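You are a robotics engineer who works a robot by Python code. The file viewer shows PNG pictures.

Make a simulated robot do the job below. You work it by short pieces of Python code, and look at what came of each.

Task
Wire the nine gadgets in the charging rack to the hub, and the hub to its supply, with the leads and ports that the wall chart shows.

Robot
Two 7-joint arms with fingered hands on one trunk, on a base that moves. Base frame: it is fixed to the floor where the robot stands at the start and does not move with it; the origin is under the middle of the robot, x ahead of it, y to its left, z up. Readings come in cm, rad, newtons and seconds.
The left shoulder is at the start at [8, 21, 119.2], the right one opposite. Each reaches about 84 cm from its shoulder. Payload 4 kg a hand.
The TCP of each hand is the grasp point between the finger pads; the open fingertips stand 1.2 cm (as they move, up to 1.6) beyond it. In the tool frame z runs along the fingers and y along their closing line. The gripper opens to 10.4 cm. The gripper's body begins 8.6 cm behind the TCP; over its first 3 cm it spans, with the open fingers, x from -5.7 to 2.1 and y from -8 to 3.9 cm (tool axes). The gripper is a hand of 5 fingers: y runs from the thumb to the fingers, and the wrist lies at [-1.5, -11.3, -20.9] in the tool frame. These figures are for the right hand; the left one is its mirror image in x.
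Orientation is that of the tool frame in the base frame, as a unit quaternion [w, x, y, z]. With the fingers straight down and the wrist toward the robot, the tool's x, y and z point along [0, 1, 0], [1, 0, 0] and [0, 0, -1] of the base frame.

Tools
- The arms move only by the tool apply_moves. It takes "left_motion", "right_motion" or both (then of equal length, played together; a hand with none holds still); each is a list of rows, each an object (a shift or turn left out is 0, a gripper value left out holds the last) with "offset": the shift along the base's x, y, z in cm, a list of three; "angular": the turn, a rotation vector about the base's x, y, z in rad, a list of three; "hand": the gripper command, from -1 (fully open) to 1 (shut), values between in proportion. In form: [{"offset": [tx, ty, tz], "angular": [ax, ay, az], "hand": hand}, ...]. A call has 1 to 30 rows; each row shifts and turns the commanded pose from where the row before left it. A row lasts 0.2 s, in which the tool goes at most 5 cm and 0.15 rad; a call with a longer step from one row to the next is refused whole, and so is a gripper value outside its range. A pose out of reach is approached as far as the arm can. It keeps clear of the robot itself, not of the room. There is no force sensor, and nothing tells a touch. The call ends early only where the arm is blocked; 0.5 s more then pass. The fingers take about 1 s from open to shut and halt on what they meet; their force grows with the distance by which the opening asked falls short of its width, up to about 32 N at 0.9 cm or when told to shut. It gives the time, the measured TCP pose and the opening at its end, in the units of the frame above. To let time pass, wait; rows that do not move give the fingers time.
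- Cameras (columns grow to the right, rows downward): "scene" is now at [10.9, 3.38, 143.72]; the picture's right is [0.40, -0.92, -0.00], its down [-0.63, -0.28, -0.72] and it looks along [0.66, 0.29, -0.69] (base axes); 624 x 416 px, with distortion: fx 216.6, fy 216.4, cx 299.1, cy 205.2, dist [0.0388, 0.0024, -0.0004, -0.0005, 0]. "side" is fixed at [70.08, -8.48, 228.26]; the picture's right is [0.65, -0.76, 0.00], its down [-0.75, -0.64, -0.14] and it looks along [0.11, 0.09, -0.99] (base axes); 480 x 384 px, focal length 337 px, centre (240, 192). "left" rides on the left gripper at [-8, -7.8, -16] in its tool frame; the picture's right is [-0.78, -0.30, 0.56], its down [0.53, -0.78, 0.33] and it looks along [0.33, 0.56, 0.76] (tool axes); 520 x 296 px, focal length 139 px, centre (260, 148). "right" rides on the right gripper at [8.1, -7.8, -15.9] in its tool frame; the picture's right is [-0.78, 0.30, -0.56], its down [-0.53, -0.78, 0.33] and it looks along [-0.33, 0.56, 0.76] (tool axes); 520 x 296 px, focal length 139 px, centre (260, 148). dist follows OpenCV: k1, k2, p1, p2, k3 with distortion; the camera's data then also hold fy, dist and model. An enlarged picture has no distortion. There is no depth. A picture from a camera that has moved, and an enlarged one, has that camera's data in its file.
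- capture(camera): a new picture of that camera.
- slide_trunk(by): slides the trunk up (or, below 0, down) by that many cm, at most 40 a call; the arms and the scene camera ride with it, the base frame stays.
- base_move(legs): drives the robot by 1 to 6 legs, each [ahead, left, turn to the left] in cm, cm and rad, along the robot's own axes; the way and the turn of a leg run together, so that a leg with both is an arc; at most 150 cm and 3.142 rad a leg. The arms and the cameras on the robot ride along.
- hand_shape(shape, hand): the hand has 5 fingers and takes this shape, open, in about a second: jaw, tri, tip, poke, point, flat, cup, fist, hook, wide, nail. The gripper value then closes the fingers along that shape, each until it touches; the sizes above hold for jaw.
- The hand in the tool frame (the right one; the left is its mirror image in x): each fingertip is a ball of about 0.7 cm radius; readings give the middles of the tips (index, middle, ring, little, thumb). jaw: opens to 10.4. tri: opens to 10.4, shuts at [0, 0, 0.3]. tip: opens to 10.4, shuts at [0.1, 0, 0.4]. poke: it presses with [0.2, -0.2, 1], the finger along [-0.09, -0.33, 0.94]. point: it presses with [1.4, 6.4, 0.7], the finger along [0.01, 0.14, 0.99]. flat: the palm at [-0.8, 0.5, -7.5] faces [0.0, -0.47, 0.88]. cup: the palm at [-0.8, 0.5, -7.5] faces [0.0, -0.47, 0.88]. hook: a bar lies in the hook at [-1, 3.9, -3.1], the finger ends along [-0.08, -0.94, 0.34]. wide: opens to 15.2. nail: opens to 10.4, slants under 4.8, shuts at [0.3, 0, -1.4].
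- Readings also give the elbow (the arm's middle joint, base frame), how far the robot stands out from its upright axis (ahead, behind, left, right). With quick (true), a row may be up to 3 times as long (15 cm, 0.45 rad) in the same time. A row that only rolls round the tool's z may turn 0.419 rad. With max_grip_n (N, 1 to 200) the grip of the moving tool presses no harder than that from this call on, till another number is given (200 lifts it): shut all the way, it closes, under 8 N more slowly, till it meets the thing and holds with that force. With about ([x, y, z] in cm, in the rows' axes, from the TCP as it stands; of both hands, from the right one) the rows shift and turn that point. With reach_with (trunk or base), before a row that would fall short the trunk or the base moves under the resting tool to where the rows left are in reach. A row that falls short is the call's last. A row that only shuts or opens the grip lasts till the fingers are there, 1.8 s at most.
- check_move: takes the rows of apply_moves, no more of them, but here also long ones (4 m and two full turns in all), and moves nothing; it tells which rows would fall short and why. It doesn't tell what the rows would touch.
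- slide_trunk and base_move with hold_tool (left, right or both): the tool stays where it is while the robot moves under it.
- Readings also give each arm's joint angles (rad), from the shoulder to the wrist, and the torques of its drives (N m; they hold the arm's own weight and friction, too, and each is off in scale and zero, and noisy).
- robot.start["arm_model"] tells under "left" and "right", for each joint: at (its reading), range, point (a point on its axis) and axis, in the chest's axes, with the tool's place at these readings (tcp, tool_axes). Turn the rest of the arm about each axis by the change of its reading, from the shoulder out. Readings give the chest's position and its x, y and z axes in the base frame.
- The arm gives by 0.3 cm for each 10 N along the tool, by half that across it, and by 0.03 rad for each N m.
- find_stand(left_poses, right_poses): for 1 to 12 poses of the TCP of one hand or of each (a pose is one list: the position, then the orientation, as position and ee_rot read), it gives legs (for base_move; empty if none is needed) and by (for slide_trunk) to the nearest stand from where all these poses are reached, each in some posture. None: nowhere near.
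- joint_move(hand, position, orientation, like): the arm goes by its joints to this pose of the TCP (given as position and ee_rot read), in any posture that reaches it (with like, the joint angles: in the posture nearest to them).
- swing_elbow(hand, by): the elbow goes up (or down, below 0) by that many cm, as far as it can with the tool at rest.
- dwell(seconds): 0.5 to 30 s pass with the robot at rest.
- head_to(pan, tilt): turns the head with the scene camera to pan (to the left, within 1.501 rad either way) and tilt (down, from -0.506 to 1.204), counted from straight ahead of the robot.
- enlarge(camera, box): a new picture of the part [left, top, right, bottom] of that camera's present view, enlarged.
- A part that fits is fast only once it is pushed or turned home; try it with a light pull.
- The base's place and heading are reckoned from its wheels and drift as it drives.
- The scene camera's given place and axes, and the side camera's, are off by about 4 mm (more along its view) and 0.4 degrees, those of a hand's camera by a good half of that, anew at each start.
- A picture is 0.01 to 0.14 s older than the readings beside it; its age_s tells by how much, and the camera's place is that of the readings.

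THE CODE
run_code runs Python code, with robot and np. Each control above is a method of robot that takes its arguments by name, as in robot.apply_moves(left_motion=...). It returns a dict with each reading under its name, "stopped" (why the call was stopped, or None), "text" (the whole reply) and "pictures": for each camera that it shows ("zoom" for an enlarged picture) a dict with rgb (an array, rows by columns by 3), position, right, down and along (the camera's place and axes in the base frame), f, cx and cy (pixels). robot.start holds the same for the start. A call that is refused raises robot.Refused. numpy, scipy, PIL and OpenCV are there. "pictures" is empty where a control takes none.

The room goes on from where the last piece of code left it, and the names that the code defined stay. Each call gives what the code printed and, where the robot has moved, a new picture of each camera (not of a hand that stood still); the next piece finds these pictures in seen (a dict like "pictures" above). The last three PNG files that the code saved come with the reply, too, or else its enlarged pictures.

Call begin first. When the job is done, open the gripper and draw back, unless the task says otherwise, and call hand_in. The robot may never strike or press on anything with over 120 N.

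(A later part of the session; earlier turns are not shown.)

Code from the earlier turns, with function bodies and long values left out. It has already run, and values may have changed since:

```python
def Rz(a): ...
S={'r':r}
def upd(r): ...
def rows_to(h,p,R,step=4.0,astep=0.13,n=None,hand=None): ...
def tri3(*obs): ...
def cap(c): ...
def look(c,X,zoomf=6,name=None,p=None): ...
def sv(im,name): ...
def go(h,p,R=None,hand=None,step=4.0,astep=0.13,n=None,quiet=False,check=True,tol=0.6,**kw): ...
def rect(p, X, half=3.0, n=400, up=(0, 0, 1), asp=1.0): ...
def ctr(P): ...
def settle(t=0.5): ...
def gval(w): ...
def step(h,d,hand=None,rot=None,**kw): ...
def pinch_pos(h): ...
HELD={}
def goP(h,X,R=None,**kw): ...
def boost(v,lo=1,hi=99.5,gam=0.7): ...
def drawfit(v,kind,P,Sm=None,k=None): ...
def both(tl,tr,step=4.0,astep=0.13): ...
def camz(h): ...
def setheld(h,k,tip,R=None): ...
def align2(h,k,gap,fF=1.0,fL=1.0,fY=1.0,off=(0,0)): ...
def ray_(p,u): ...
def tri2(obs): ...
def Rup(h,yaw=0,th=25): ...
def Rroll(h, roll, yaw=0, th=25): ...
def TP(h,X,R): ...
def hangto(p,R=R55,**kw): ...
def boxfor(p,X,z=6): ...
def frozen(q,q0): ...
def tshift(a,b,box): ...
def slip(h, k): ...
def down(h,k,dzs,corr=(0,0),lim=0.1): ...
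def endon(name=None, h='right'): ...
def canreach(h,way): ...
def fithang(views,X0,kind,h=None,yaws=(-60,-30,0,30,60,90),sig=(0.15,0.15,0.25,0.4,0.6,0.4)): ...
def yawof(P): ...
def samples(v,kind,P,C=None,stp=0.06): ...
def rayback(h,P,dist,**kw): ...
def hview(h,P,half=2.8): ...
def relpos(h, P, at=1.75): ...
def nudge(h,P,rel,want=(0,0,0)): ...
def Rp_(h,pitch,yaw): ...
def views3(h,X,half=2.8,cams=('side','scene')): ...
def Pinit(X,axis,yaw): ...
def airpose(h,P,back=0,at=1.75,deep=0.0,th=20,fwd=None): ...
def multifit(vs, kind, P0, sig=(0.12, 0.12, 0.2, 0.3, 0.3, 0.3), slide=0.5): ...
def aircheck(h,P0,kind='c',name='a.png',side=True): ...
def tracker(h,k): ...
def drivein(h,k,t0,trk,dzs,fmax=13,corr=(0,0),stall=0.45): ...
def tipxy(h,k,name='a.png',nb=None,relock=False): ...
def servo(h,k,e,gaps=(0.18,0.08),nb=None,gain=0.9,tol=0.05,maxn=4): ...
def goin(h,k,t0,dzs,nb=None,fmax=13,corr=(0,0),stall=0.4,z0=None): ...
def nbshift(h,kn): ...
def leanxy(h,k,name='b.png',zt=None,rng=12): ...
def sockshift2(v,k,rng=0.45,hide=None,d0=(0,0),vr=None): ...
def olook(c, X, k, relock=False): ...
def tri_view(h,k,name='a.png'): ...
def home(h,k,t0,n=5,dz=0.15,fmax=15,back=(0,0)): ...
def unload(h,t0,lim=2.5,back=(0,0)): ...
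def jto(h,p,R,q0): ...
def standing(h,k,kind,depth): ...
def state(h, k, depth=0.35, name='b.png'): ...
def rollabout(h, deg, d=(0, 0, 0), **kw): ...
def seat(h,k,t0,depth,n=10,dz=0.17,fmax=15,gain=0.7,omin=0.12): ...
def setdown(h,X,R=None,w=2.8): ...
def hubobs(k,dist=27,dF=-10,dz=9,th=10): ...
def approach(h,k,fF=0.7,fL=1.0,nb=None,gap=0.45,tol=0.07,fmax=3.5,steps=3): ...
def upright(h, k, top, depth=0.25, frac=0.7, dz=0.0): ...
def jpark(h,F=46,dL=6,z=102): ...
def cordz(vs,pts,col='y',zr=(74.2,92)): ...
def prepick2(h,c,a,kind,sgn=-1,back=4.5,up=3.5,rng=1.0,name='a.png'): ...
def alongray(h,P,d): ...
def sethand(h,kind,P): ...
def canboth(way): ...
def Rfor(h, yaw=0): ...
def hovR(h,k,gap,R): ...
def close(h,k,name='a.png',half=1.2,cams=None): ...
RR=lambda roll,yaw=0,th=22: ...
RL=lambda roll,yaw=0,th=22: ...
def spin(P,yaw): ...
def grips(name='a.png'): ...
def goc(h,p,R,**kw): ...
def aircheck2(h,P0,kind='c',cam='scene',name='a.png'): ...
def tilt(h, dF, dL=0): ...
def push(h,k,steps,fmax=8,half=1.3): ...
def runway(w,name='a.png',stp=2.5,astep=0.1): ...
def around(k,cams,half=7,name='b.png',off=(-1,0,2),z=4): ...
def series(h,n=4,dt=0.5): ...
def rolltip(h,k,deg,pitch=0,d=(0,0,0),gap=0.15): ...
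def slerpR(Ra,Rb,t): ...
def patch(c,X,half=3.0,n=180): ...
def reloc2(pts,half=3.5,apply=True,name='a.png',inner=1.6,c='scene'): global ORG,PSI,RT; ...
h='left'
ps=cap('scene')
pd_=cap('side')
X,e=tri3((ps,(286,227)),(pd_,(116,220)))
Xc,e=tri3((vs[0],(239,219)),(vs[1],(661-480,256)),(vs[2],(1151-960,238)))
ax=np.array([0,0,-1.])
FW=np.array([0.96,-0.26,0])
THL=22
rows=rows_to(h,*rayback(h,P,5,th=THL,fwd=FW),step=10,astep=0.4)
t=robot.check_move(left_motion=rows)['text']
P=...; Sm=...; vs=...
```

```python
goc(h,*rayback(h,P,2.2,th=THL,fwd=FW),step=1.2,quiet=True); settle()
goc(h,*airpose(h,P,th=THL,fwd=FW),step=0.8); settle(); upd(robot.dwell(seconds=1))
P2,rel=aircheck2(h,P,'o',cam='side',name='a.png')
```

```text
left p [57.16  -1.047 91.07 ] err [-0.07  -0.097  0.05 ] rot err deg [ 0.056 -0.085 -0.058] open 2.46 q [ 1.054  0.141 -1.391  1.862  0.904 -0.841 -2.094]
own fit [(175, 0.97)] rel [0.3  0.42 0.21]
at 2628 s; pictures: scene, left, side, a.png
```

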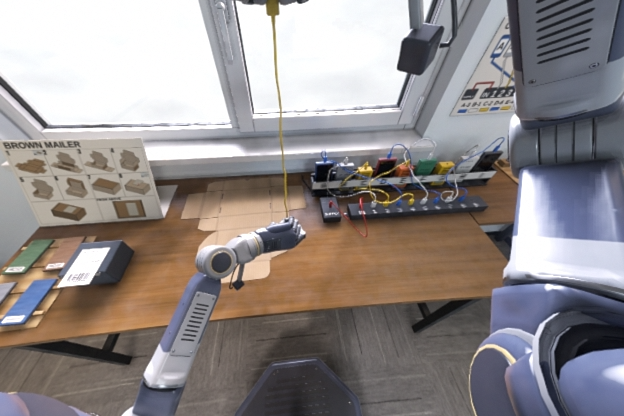

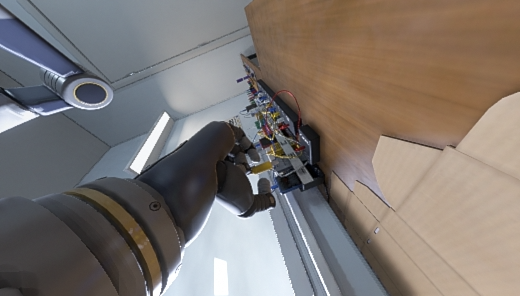

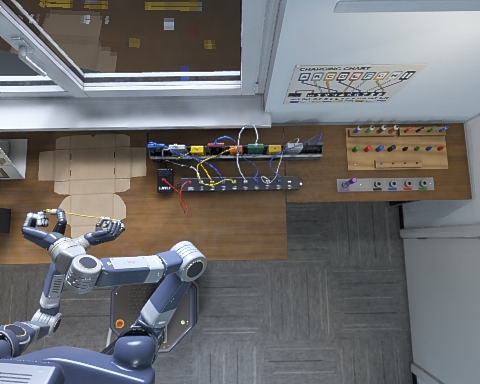

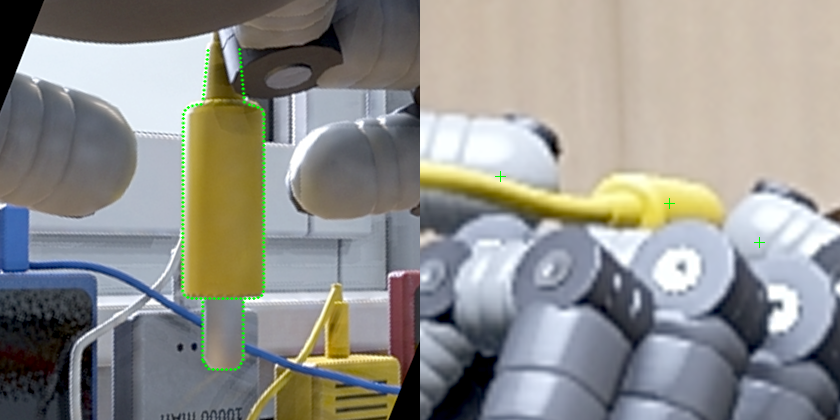

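```python
nudge(h,P2,rel,want=(0.15,0.1,0.21))
P2,rel=aircheck2(h,P2,'o',cam='side',name='b.png')
if abs(rel[1])<0.35:
    step(h,[0,0,0],hand=1.0,max_grip_n=3); settle(); print(S['r'][h+'_opening'])
    step(h,[0,0,0],hand=1.0,max_grip_n=9); settle(); print(S['r'][h+'_opening'])
    sethand(h,'o',Pinit(P2[0],P2[1][:,2],-15)); grips('a.png')
```

```text
own fit [(175, 0.99)] rel [-0.06  0.21  0.44]
0.53
0.48
inhand [(118, 0.96)] [ 0.098 -0.01  -0.014]
left axis [-0.91 -0.09  0.41] rel [-0.24  0.43  0.49] open 0.48
inhand [(150, 0.99)] [ 0.111 -0.06   0.304]
right axis [-0.92  0.   -0.4 ] rel [-0.68  0.28  0.6 ] open 1.13
at 2633 s; pictures: scene, left, side, b.png, a.png
```

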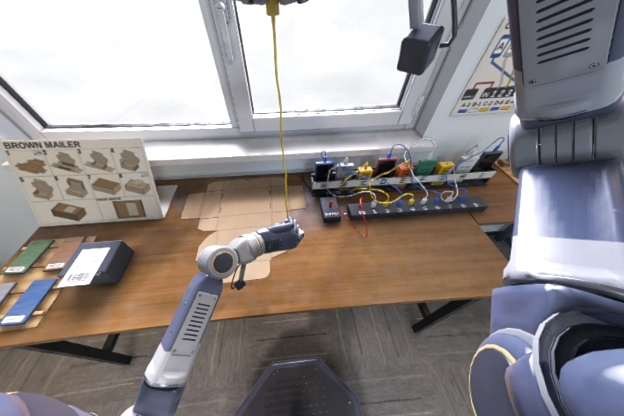

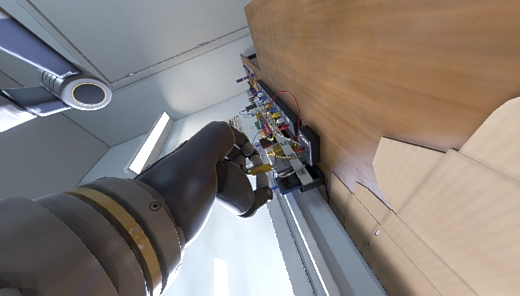

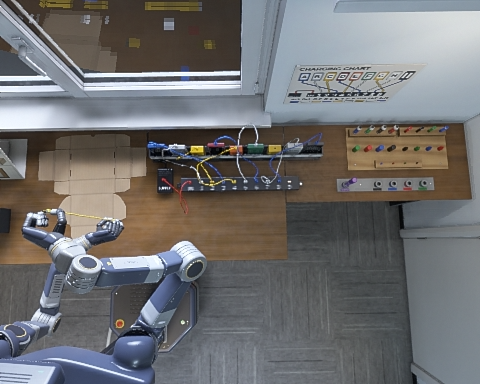

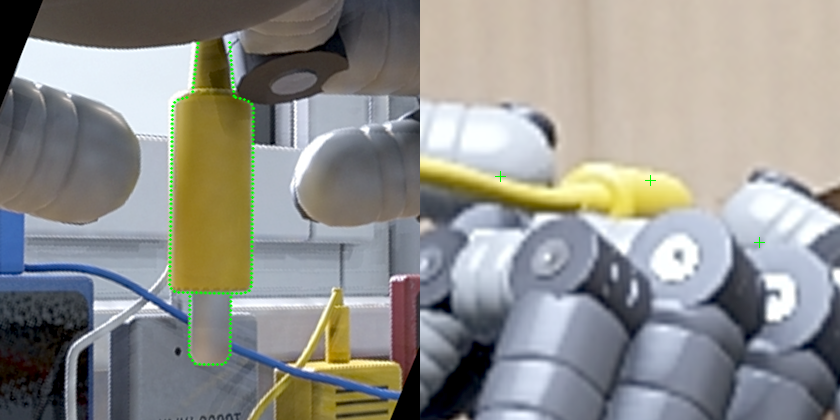

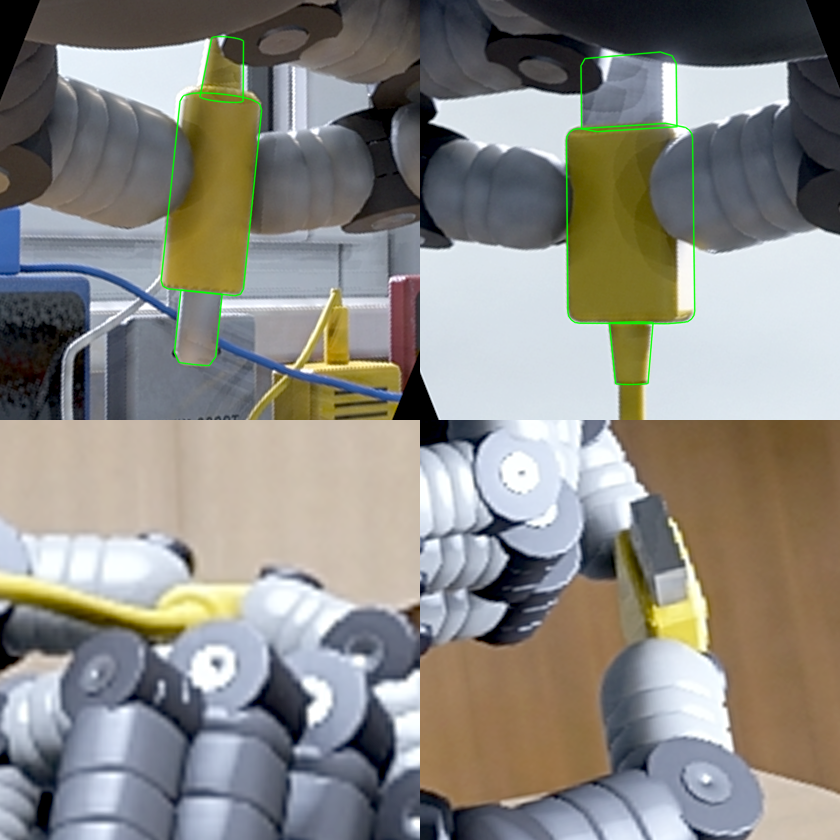

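```python
way=[(([55,2,99],RL(0,-18,23)),([63,-8,134],RR(0,10,22))),
     (([53,4,116],RL(0,-18,24)),([71,-11,122],RR(0,20,22))),
     (([53,4,128],RL(0,-18,24)),([70,-8,110],RR(0,25,22))),
     (([53,3,134],RL(0,-18,24)),([61,-4,103],RR(0,25,22)))]
r=canboth(way); print(r)
if r[0]: runway(way[:3],stp=2.0)
```

```text
(True, 'every row is in reach\nleft fingertips at the last pose, as now bent (base frame): [[34.5, 36.2, 133.7], [30.8, 35.5, 136.6], [30.8, 35.7, 138.4], [30.7, 35.7, 139.8], [33.5, 37.9, 133.8]]\nright finger')
left p [56.257  1.522 98.41 ] err [-0.094 -0.039 -0.226] rot err deg [-0.186 -0.17  -0.039] open 0.48 q [ 0.941  0.386 -1.236  2.018  1.018 -0.979 -1.848]
right p [ 64.619  -7.649 133.91 ] err [0.214 0.103 0.249] rot err deg [0.089 0.08  0.354] open 1.13 q [ 0.586  1.632 -0.637  1.548  1.47  -1.244 -1.225]
left p [ 54.284   3.452 115.55 ] err [-0.061 -0.111 -0.061] rot err deg [-0.383 -0.332  0.011] open 0.33 q [ 0.689  1.    -0.817  2.149  1.234 -1.216 -1.236]
right p [ 72.281 -10.708 121.89 ] err [-0.06  -0.196  0.229] rot err deg [ 0.118  0.02  -0.034] open 1.13 q [ 0.567  1.311 -0.663  1.344  1.599 -1.201 -1.81 ]
left p [ 54.22    3.601 127.57 ] err [-0.125  0.038 -0.041] rot err deg [-0.115 -0.198 -0.015] open 0.35 q [ 0.576  1.428 -0.581  1.95   1.443 -1.344 -1.054]
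right p [ 71.451  -7.333 109.99 ] err [0.158 0.064 0.329] rot err deg [-0.146  0.122 -0.072] open 1.13 q [ 0.576  1.03  -0.771  1.407  1.583 -1.117 -2.037]
inhand [(122, 0.98)] [ 0.027 -0.025  0.018]
left axis [-0.91 -0.08  0.4 ] rel [-0.3   0.47  0.35] open 0.35
inhand [(162, 0.96)] [-0.128 -0.081 -0.239]
right axis [-0.94  0.02 -0.34] rel [-0.87  0.13  0.61] open 1.13
at 2640 s; pictures: scene, right, left, side, a.png
```

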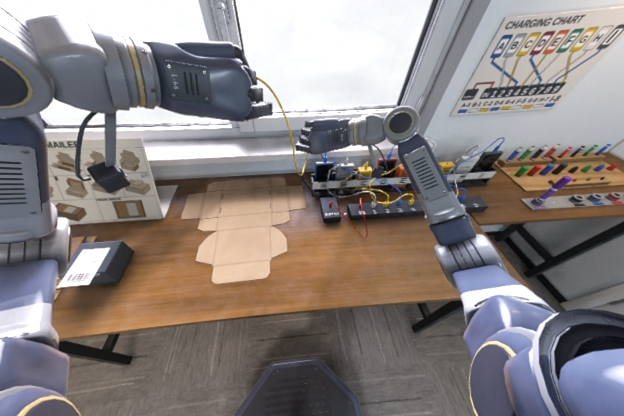

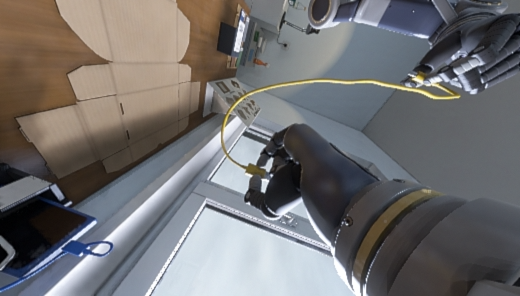

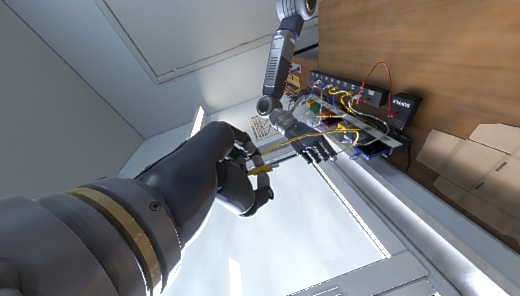

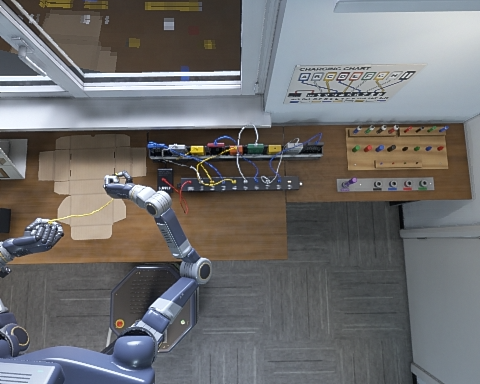

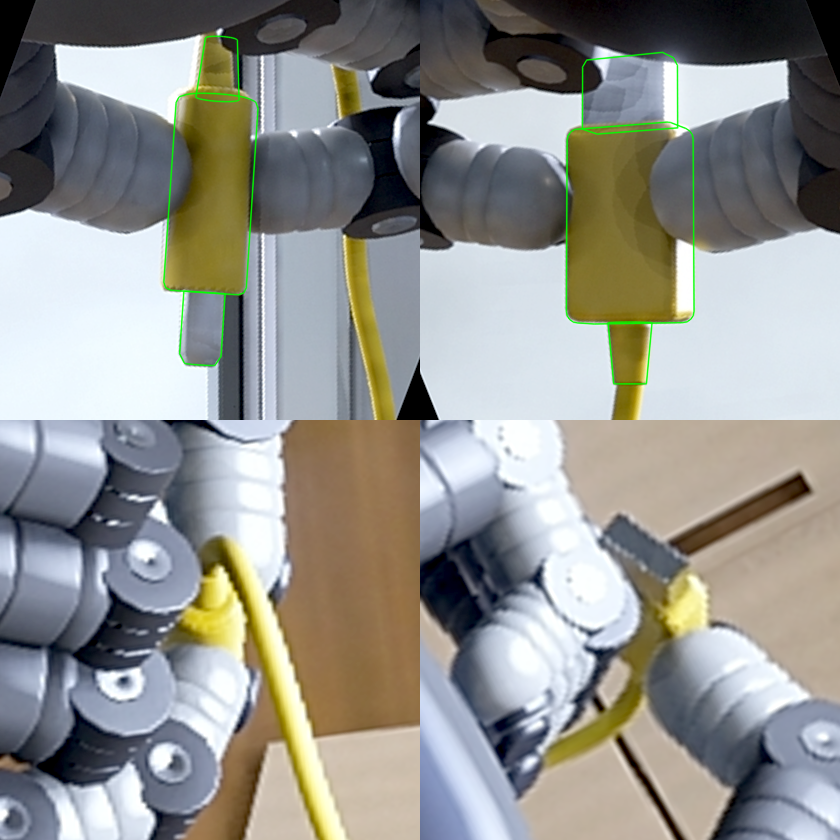

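```python
both(TP('left',[53,3,134],RL(0,-18,24)),TP('right',[63,-1,103],RR(0,25,22)),step=1.5); print(S['r']['left_opening'],S['r']['right_opening'])
step('right',[0,0,0],hand=gval(4.2)); HELD.pop('right')
step('right',[-4,-6,1],n=3); goP('right',[51,-17,101],RR(0,25,22),quiet=True,hand=gval(2.9))
upd(robot.dwell(seconds=16)); grips('a.png')
```

```text
left p [ 54.181   2.519 133.66 ] err [-0.164 -0.044  0.049] rot err deg [-0.115 -0.198 -0.015] open 0.35 q [ 0.501  1.616 -0.52   1.792  1.487 -1.393 -1.018]
right p [ 64.247  -0.675 102.86 ] err [-0.046 -0.278  0.199] rot err deg [-0.072  0.174 -0.204] open 1.13 q [ 0.606  0.744 -0.944  1.702  1.319 -0.972 -1.911]
0.35 1.13
inhand [(118, 0.96)] [0.209 0.167 0.039]
left axis [-0.9  -0.1   0.42] rel [-0.11  0.19  0.44] open 0.33
at 2663 s; pictures: scene, right, left, side, a.png
```

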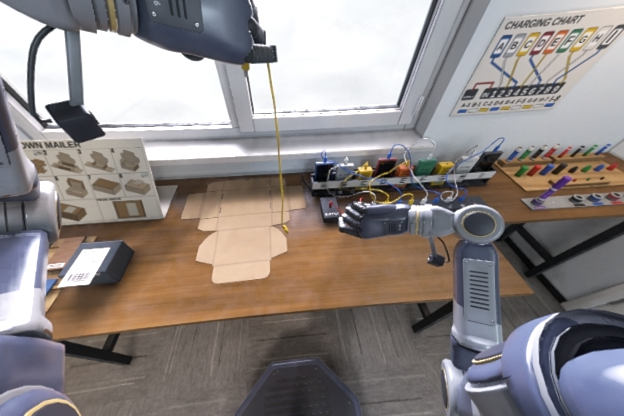

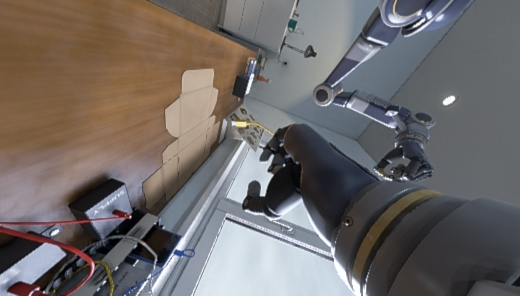

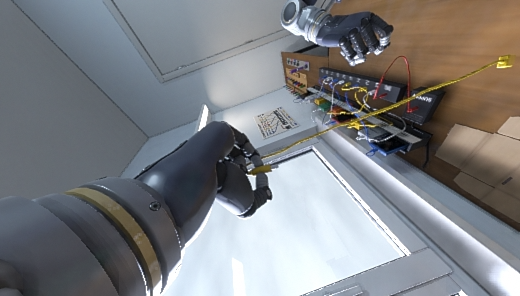

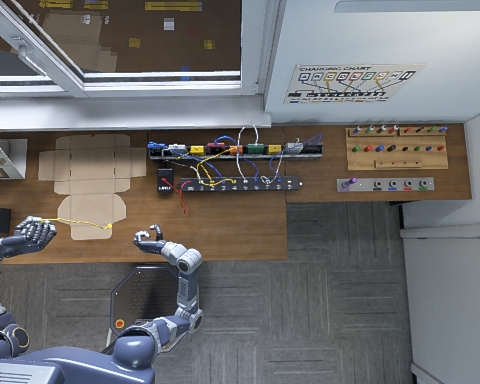

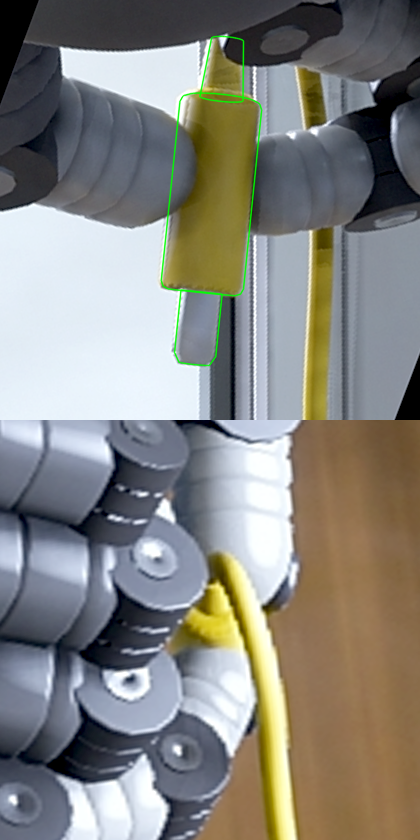

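```python
h='right'
ps=cap('scene'); pd_=cap('side'); pr=cap('right')
X,e=tri3((ps,(285,229)),(pd_,(108,226)),(pr,(240,124))); print(X,e)
vs=views3('right',X,half=3.2); sv(np.hstack([v['rgb'] for v in vs]),'a.png')
```

```text
[53.415 -0.065 93.899] [0.17, 0.324, 0.334]
at 2663 s; pictures: a.png
```

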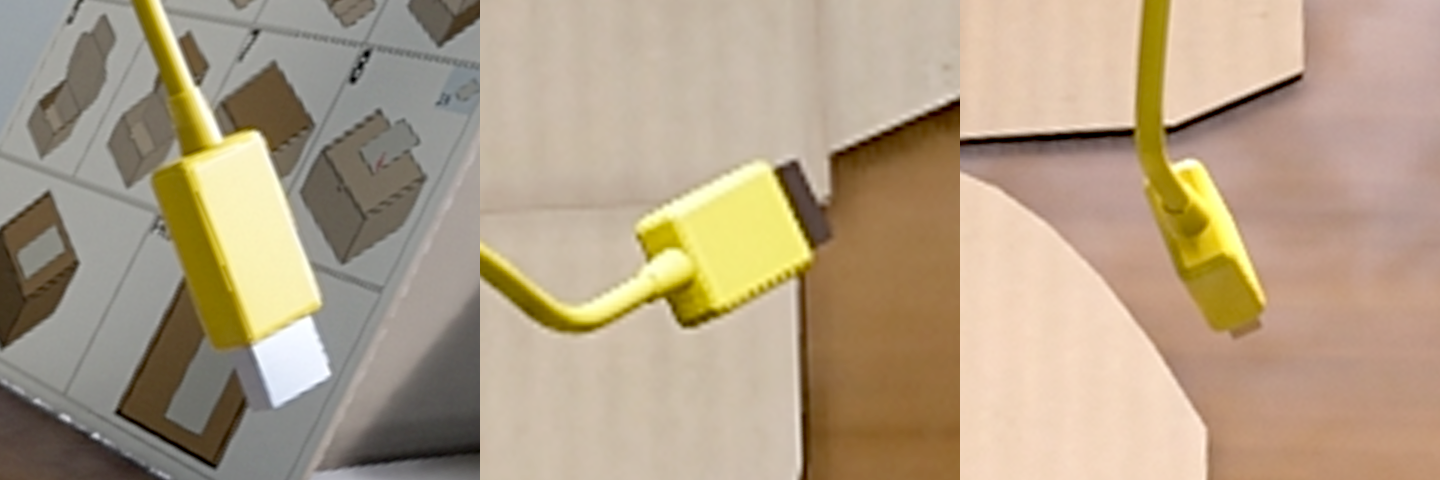

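```python
Xc,e=tri3((vs[0],(237,238)),(vs[1],(725-480,243)),(vs[2],(1206-960,246))); print(Xc,e)
ax=np.array([0.2,-0.3,-0.93]); ax/=np.linalg.norm(ax); P,Sm=multifit(vs,'a',Pinit(Xc+ax*1.3,ax,-65))
for y in (45,40,35,30,25,20):
    r=canreach('left',[([54,0,134],RL(0,10,24)),([55,-2,134],RL(0,y,24))]); print(y,r[0],r[1][:100])
    if r[0]: break
goP('left',[55,-2,134],RL(0,y,24),step=0.5,astep=0.04,quiet=False); upd(robot.dwell(seconds=14)); print(S['r']['left_opening'])
X=np.array([55,-2,134])+Rz(np.radians(y+18))@(Xc-[53,3,134])
vs=views3('right',X,half=3.6); sv(np.hstack([v['rgb'] for v in vs]),'a.png')
```

```text
[53.339 -0.151 93.918] [0.019, 0.027, 0.034]
at [53.72 -0.35 92.71] axis [ 0.3  -0.17 -0.94] yaw -68.5 [(214, 0.99), (156, 1.0), (116, 0.97)]
45 True every row is in reach
left fingertips at the last pose, as now bent (base frame): [[40.0, 34.9, 133.
left p [ 55.979  -1.135 133.56 ] err [-0.021 -0.135 -0.051] rot err deg [ 0.269 -0.126 -1.094] open 0.33 q [-0.087  2.011 -1.086  1.527  0.637 -2.007 -0.105]
0.33
at 2683 s; pictures: scene, left, side, a.png
```

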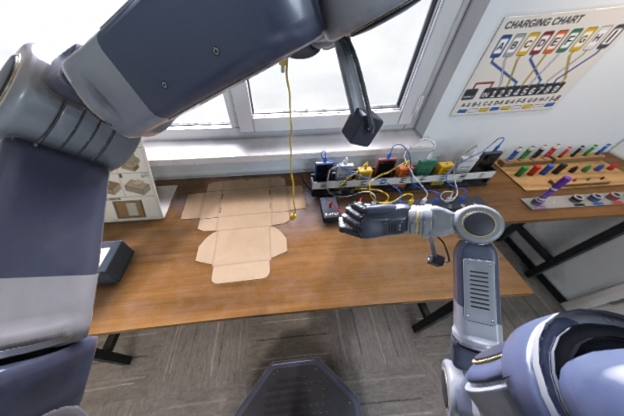

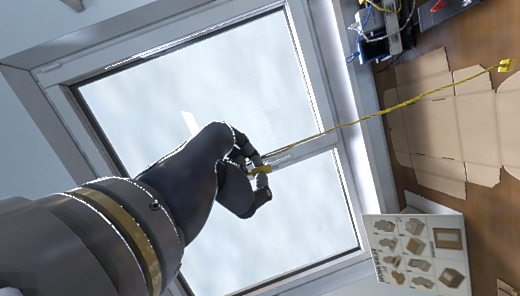

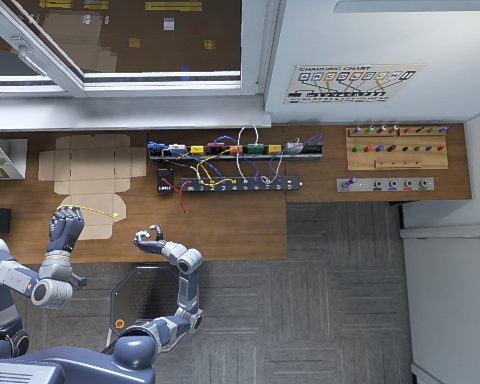

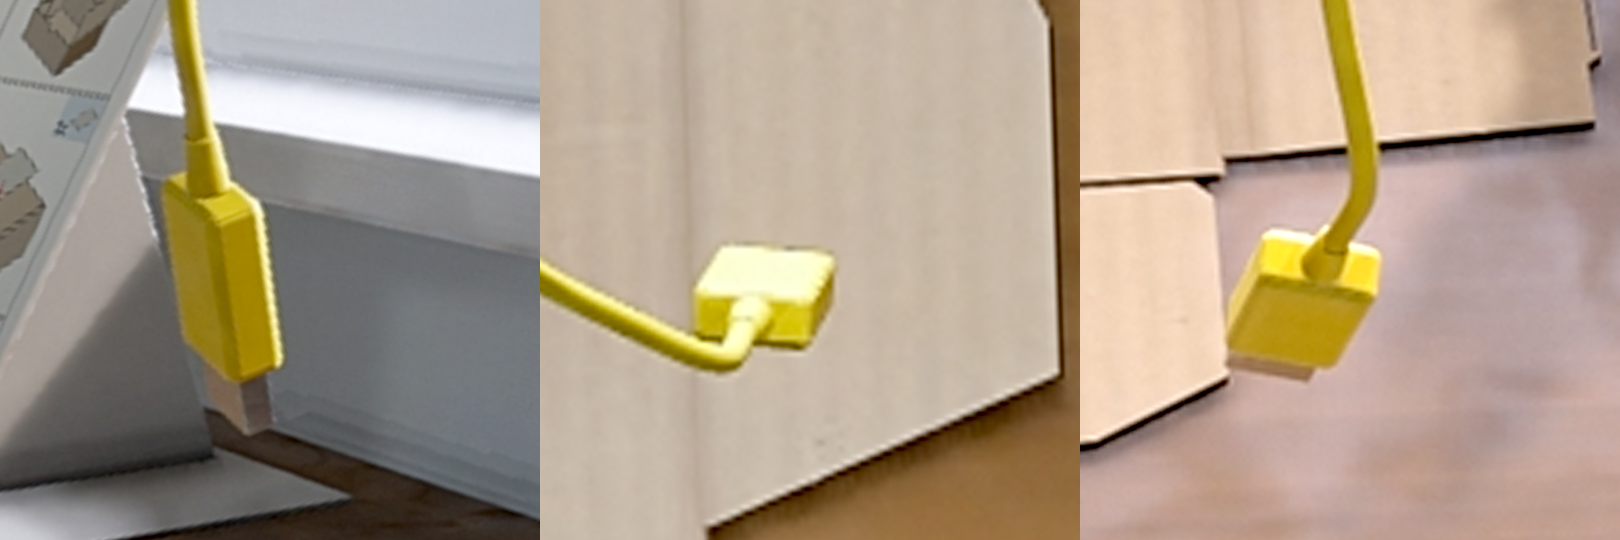

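```python
Xc,e=tri3((vs[0],(223,280)),(vs[1],(765-540,295)),(vs[2],(1303-1080,298))); print(Xc,e)
ax=np.array([0.29,0.19,-0.94]); ax/=np.linalg.norm(ax); P,Sm=multifit(vs,'a',Pinit(Xc+ax*1.3,ax,-5))
sv(np.hstack([drawfit(v,'a',P,s) for v,s in zip(vs,Sm)]),'b.png')
FW=np.array([1,0,0.]); THR=23
for d in (6,3,0):
    rows=rows_to(h,*rayback(h,P,d,th=THR,fwd=FW),step=10,astep=0.4); print(d,robot.check_move(right_motion=rows)['text'][:170])
print(np.round(S['r']['right_joint angles'],2))
```

```text
[57.654 -2.463 93.727] [0.016, 0.033, 0.029]
at [57.97 -2.18 92.57] axis [ 0.27  0.21 -0.94] yaw -5.2 [(187, 1.0), (113, 0.99), (137, 1.0)]
6 every row is in reach
right fingertips at the last pose, as now bent (base frame): [[37.3, 33.1, 92.5], [36.8, 29.0, 93.4], [36.8, 28.1, 95.0], [36.6, 27.5, 96.1], [40.0,
3 every row is in reach
right fingertips at the last pose, as now bent (base frame): [[38.6, 35.5, 93.7], [38.0, 31.4, 94.6], [38.1, 30.5, 96.2], [37.9, 29.9, 97.4], [41.2,
0 every row is in reach
right fingertips at the last pose, as now bent (base frame): [[39.9, 38.0, 94.9], [39.3, 33.8, 95.9], [39.4, 33.0, 97.4], [39.2, 32.3, 98.6], [42.5,
[ 1.31  0.39 -0.94  2.01  1.54 -1.53 -2.21]
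at 2683 s; pictures: scene, side, b.png
```

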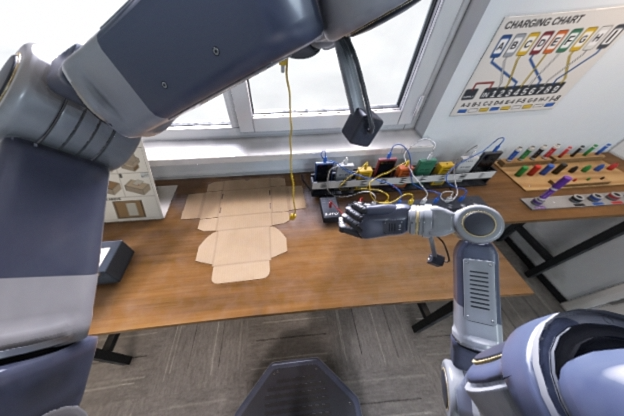

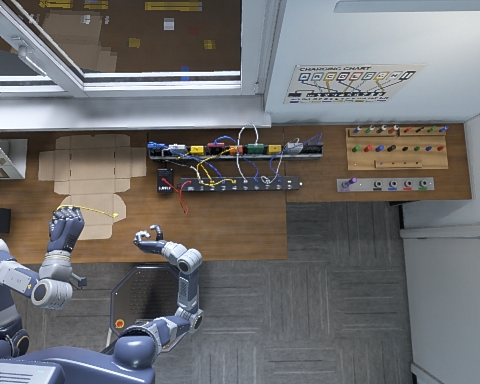

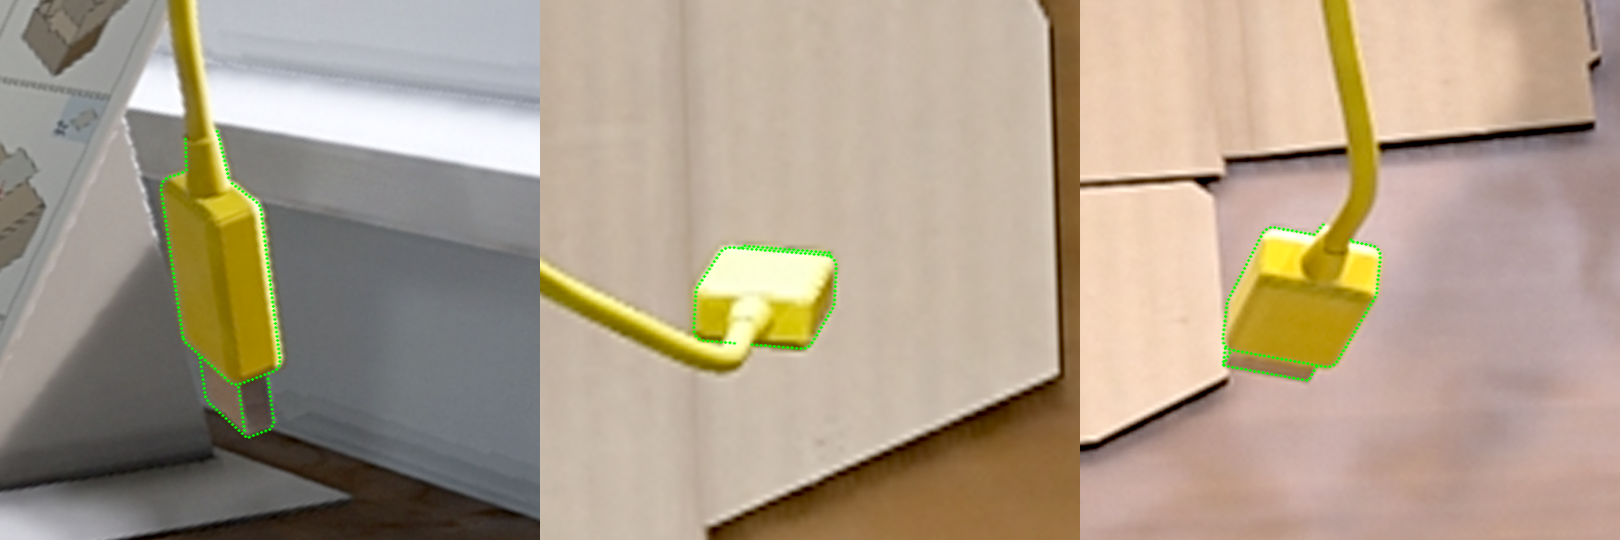

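```python
try: go(h,*rayback(h,P,9,th=THR,fwd=FW),hand=gval(2.9),quiet=True,step=2.5)
except RuntimeError: print('skip')
go(h,*rayback(h,P,5,th=THR,fwd=FW),hand=gval(2.9),step=2); settle(); upd(robot.dwell(seconds=3))
vs=views3(h,ctr(P)); P,Sm=multifit(vs,'a',P)
sv(np.hstack([drawfit(v,'a',P,s) for v,s in zip(vs,Sm)]),'a.png'); print(S['r']['left_opening'])
```

```text
NOT MOVED: right hand would fall short: row 7 (row 7: joint 7 at its end (1 is at the shoulder); short by 1.0 cm and 0.035 rad; another posture of the arm reaches the last pose; with reach_with the robot looks for a place from which the rows are in reach)
right fingertips at the last pose, as now bent (base frame): [[36.0, 30.7, 91.2], [35.5, 26.6, 92.2], [35.5, 25.7, 93.8], [35.3, 25.1, 94.9], [38.6, 27.5, 90.2]]
skip
right p [54.506 -3.924 92.2  ] err [-0.034 -0.046 -0.028] rot err deg [0.035 0.342 0.01 ] open 2.91 q [ 0.002 -0.344 -0.278  1.925  1.501 -0.305 -2.878]
at [57.89 -2.15 92.66] axis [ 0.31  0.2  -0.93] yaw -6.4 [(207, 0.98), (116, 0.72), (129, 1.0)]
0.33
at 2690 s; pictures: scene, right, side, a.png
```

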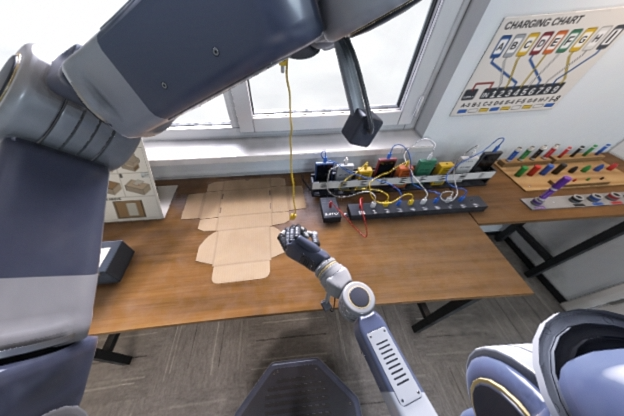

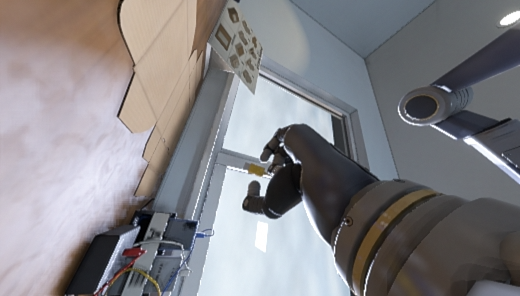

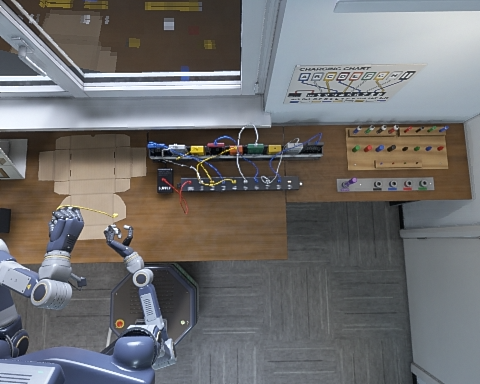

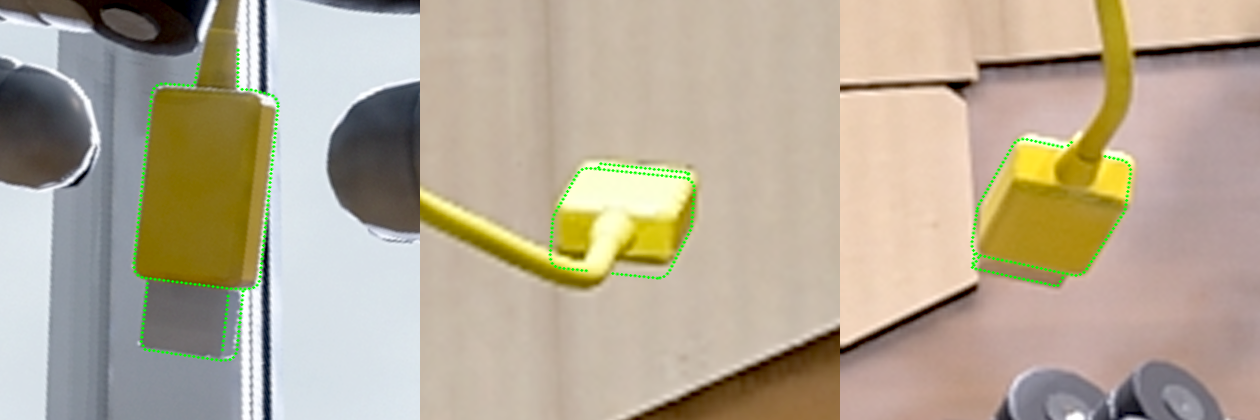

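```python
P=Pinit(P[0],np.array([0.28,0.2,-0.94]),-5.5)
goc(h,*rayback(h,P,2.2,th=THR,fwd=FW),step=1.2,quiet=True); settle()
goc(h,*airpose(h,P,th=THR,fwd=FW),step=0.8); settle(); upd(robot.dwell(seconds=1))
P2,rel=aircheck2(h,P,'a',cam='side',name='a.png')
```

```text
right p [58.86  -2.432 94.49 ] err [-0.005  0.001  0.265] rot err deg [-0.347  0.109 -0.211] open 2.91 q [ 0.005 -0.154 -0.291  1.862  1.222 -0.351 -2.562]
own fit [(220, 1.0)] rel [0.27 0.18 0.52]
at 2694 s; pictures: scene, right, side, a.png
```

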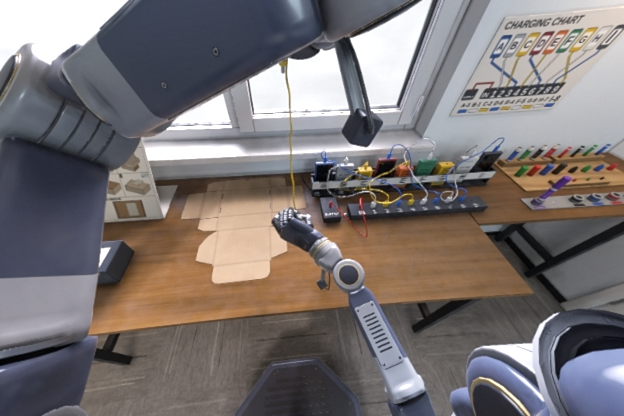

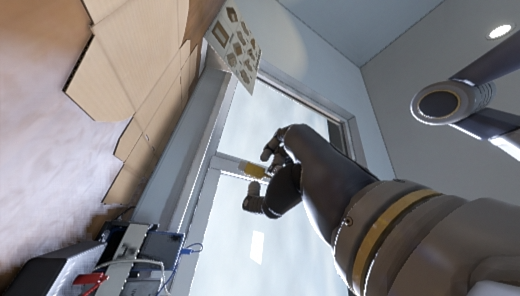

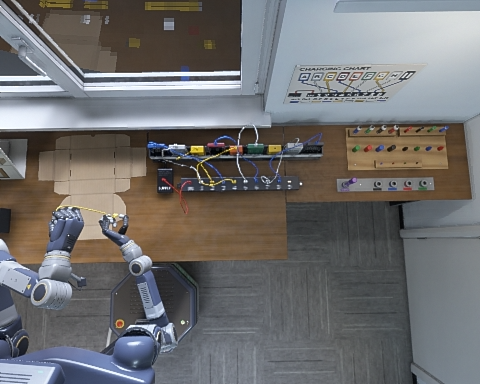

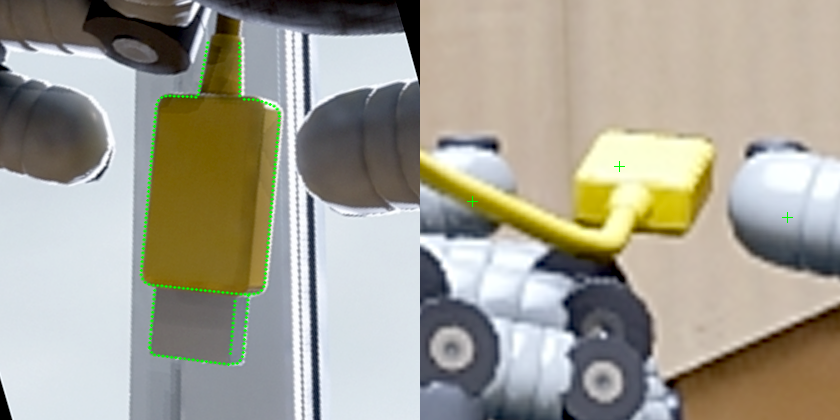

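```python
nudge(h,P2,rel,want=(0.08,0.28,0.38))
P2,rel=aircheck2(h,P2,'a',cam='side',name='b.png')
step(h,[0,0,0],hand=1.0,max_grip_n=3); settle(); print(S['r'][h+'_opening'])
step(h,[0,0,0],hand=1.0,max_grip_n=9); settle(); print(S['r'][h+'_opening'])
sethand(h,'a',P2); grips('a.png')
```

```text
own fit [(218, 1.0)] rel [-0.03  0.17  0.54]
1.11
1.01
inhand [(120, 0.97)] [ 0.079  0.003 -0.042]
left axis [-0.91 -0.1   0.4 ] rel [-0.23  0.23  0.52] open 0.31
inhand [(161, 0.99)] [-0.073 -0.044  0.009]
right axis [ 0.92 -0.09  0.39] rel [-0.08  0.3   0.52] open 1.01
at 2698 s; pictures: scene, right, side, b.png, a.png
```

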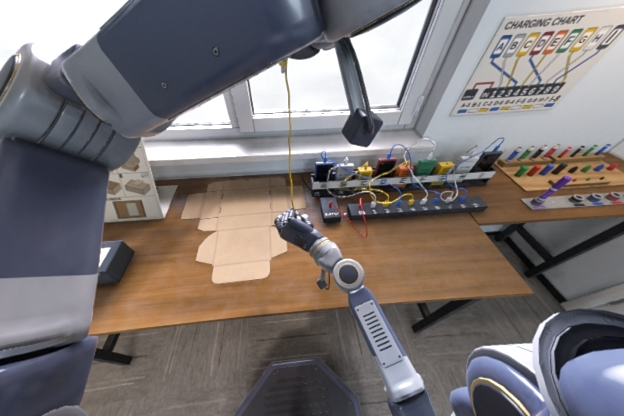

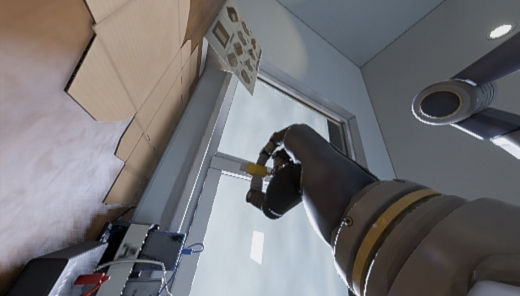

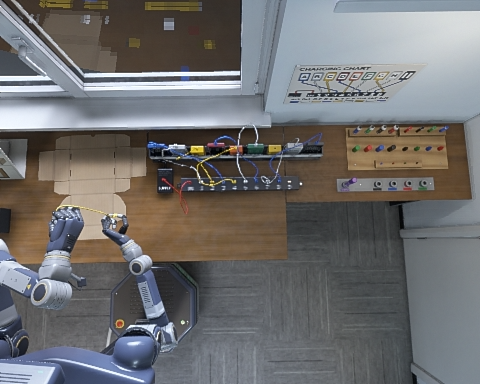

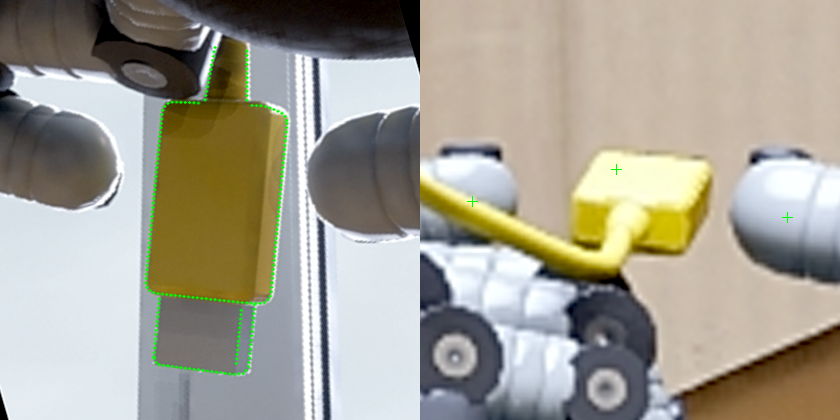

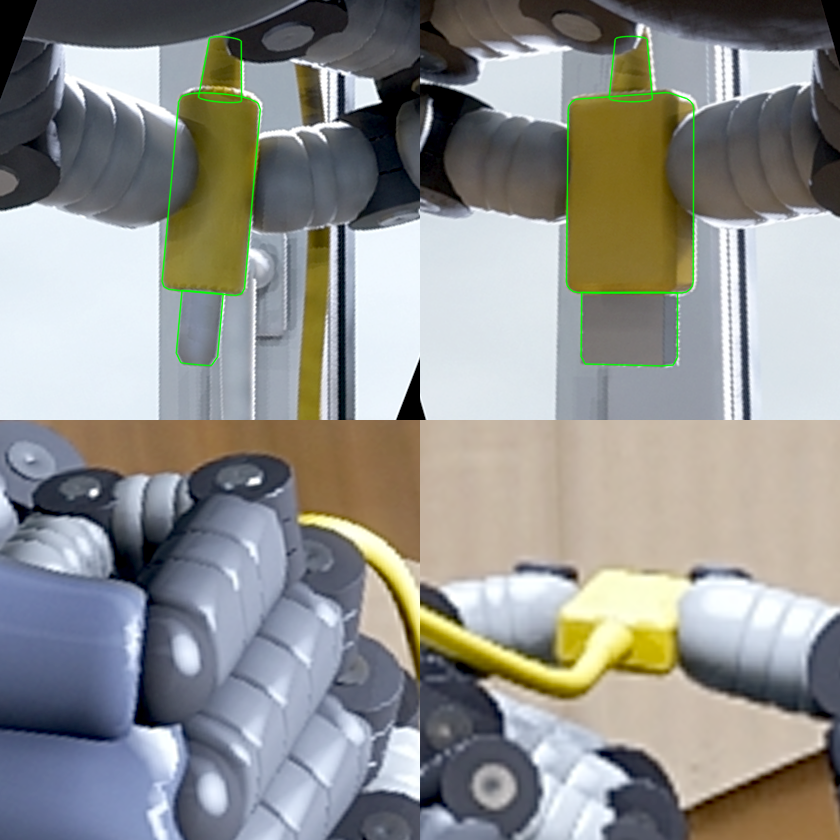

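```python
way=[(([54,2,129],RL(0,5,24)),([59,-8,98],RR(0,0,15))),
     (([54,12,116],RL(0,-12,24)),([59,-15,101],RR(0,8,22))),
     (([55,15,103],RL(0,-12,23)),([55,-19,103],RR(0,8,23)))]
r=canboth(way); print(r)
if r[0]:
    for (Xl,Rl),(Xr,R_) in way:
        both(TP('left',Xl,Rl),TP('right',Xr,R_),step=2,astep=0.08)
        if S['r']['left_opening']<0.15 or S['r']['right_opening']<0.6: print('STOP'); break
    settle(); grips('a.png')
```

```text
(True, 'every row is in reach\nleft fingertips at the last pose, as now bent (base frame): [[27.4, 46.2, 102.7], [23.7, 45.1, 105.5], [23.6, 45.1, 107.4], [23.6, 45.2, 108.7], [26.2, 47.8, 102.9]]\nright finger')
left p [ 55.135   2.339 128.57 ] err [-0.273  0.216 -0.041] rot err deg [-0.145 -0.131 -0.773] open 0.31 q [ 0.368  1.58  -0.675  2.     0.96  -1.569 -0.583]
right p [60.403 -8.144 98.12 ] err [-0.054 -0.144  0.283] rot err deg [ 0.203  0.134 -0.176] open 1.01 q [ 0.12   0.037 -0.19   2.026  0.764 -0.897 -2.077]
left p [ 55.118  11.723 115.37 ] err [-0.266  0.017 -0.241] rot err deg [-0.138 -0.059 -0.856] open 0.31 q [ 0.829  0.902 -0.66   2.142  1.346 -1.363 -1.393]
right p [ 60.53  -14.713 100.68 ] err [0.117 0.088 0.019] rot err deg [-0.239  0.061  0.091] open 0.97 q [ 0.312  0.278 -0.047  1.97   1.033 -1.405 -2.103]
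left p [ 56.21   14.724 102.59 ] err [-0.18   0.02  -0.046] rot err deg [ 0.053 -0.191 -0.788] open 0.29 q [ 1.059  0.38  -0.826  2.07   1.272 -1.351 -1.986]
right p [ 56.344 -18.814 102.76 ] err [-0.063 -0.012  0.124] rot err deg [0.015 0.106 0.263] open 0.97 q [ 0.431  0.279  0.033  2.077  1.141 -1.607 -2.07 ]
inhand [(119, 0.97)] [-0.095  0.005 -0.093]
left axis [-0.89 -0.12  0.44] rel [-0.16  0.25  0.45] open 0.29
inhand [(163, 0.93)] [ 0.078 -0.13   0.07 ]
right axis [ 0.93 -0.02  0.37] rel [-0.13  0.37  0.45] open 0.97
at 2707 s; pictures: scene, right, left, side, a.png
```

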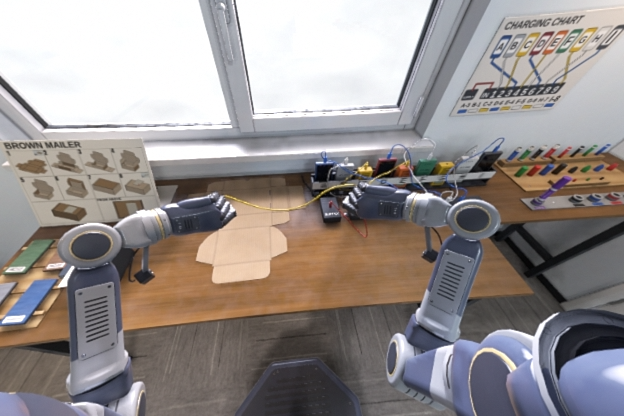

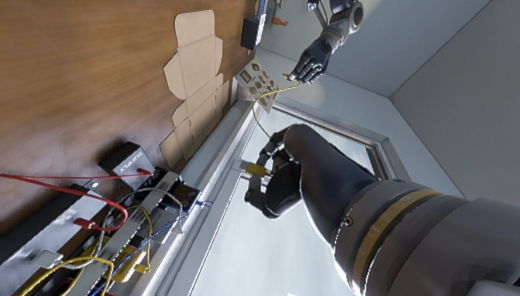

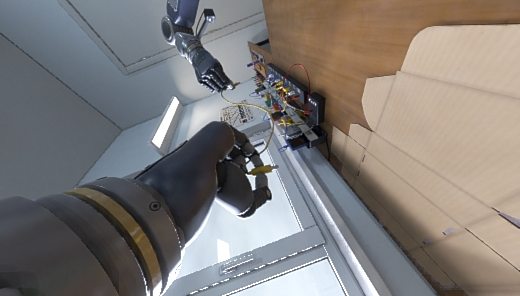

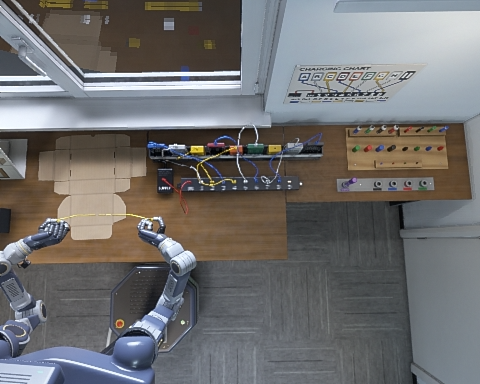

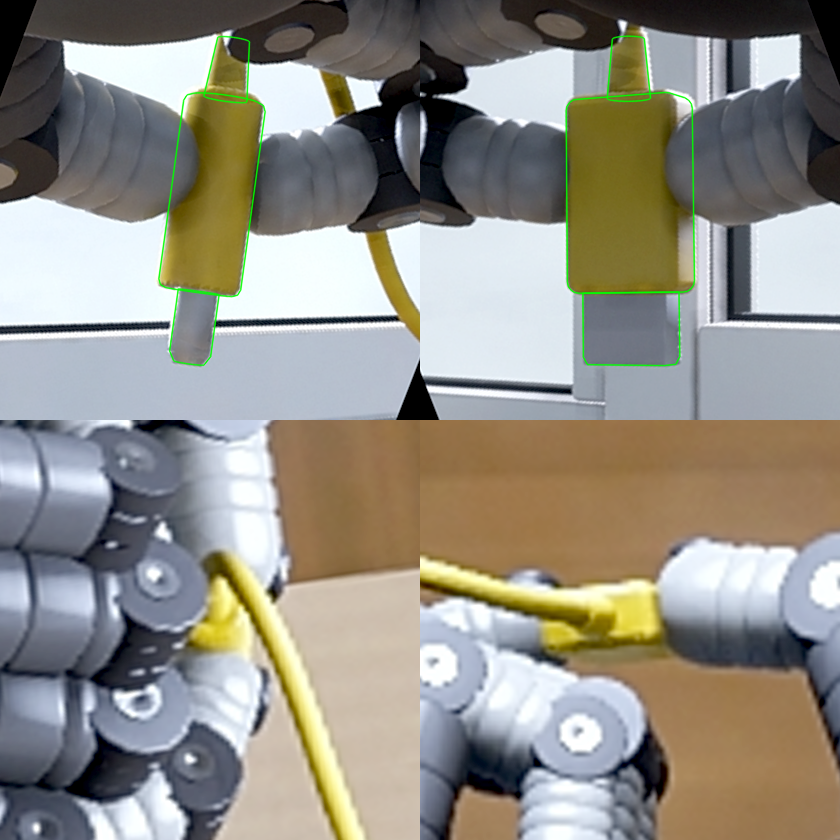

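```python
X=pinch_pos('left'); 
im1=np.hstack([boost(rect(look(c,X,6),X,2.8,420))['rgb'] for c in ('right','side','left')])
step('left',[0,0,0],hand=1.0,max_grip_n=7); settle()
for i in range(4):
    upd(robot.dwell(seconds=3)); print(S['r']['left_opening'])
im2=np.hstack([boost(rect(look(c,X,6),X,2.8,420))['rgb'] for c in ('right','side','left')])
sv(np.vstack([im1,im2]),'a.png')
```

```text
0.34
0.34
0.34
0.35
at 2720 s; pictures: scene, side, a.png
```

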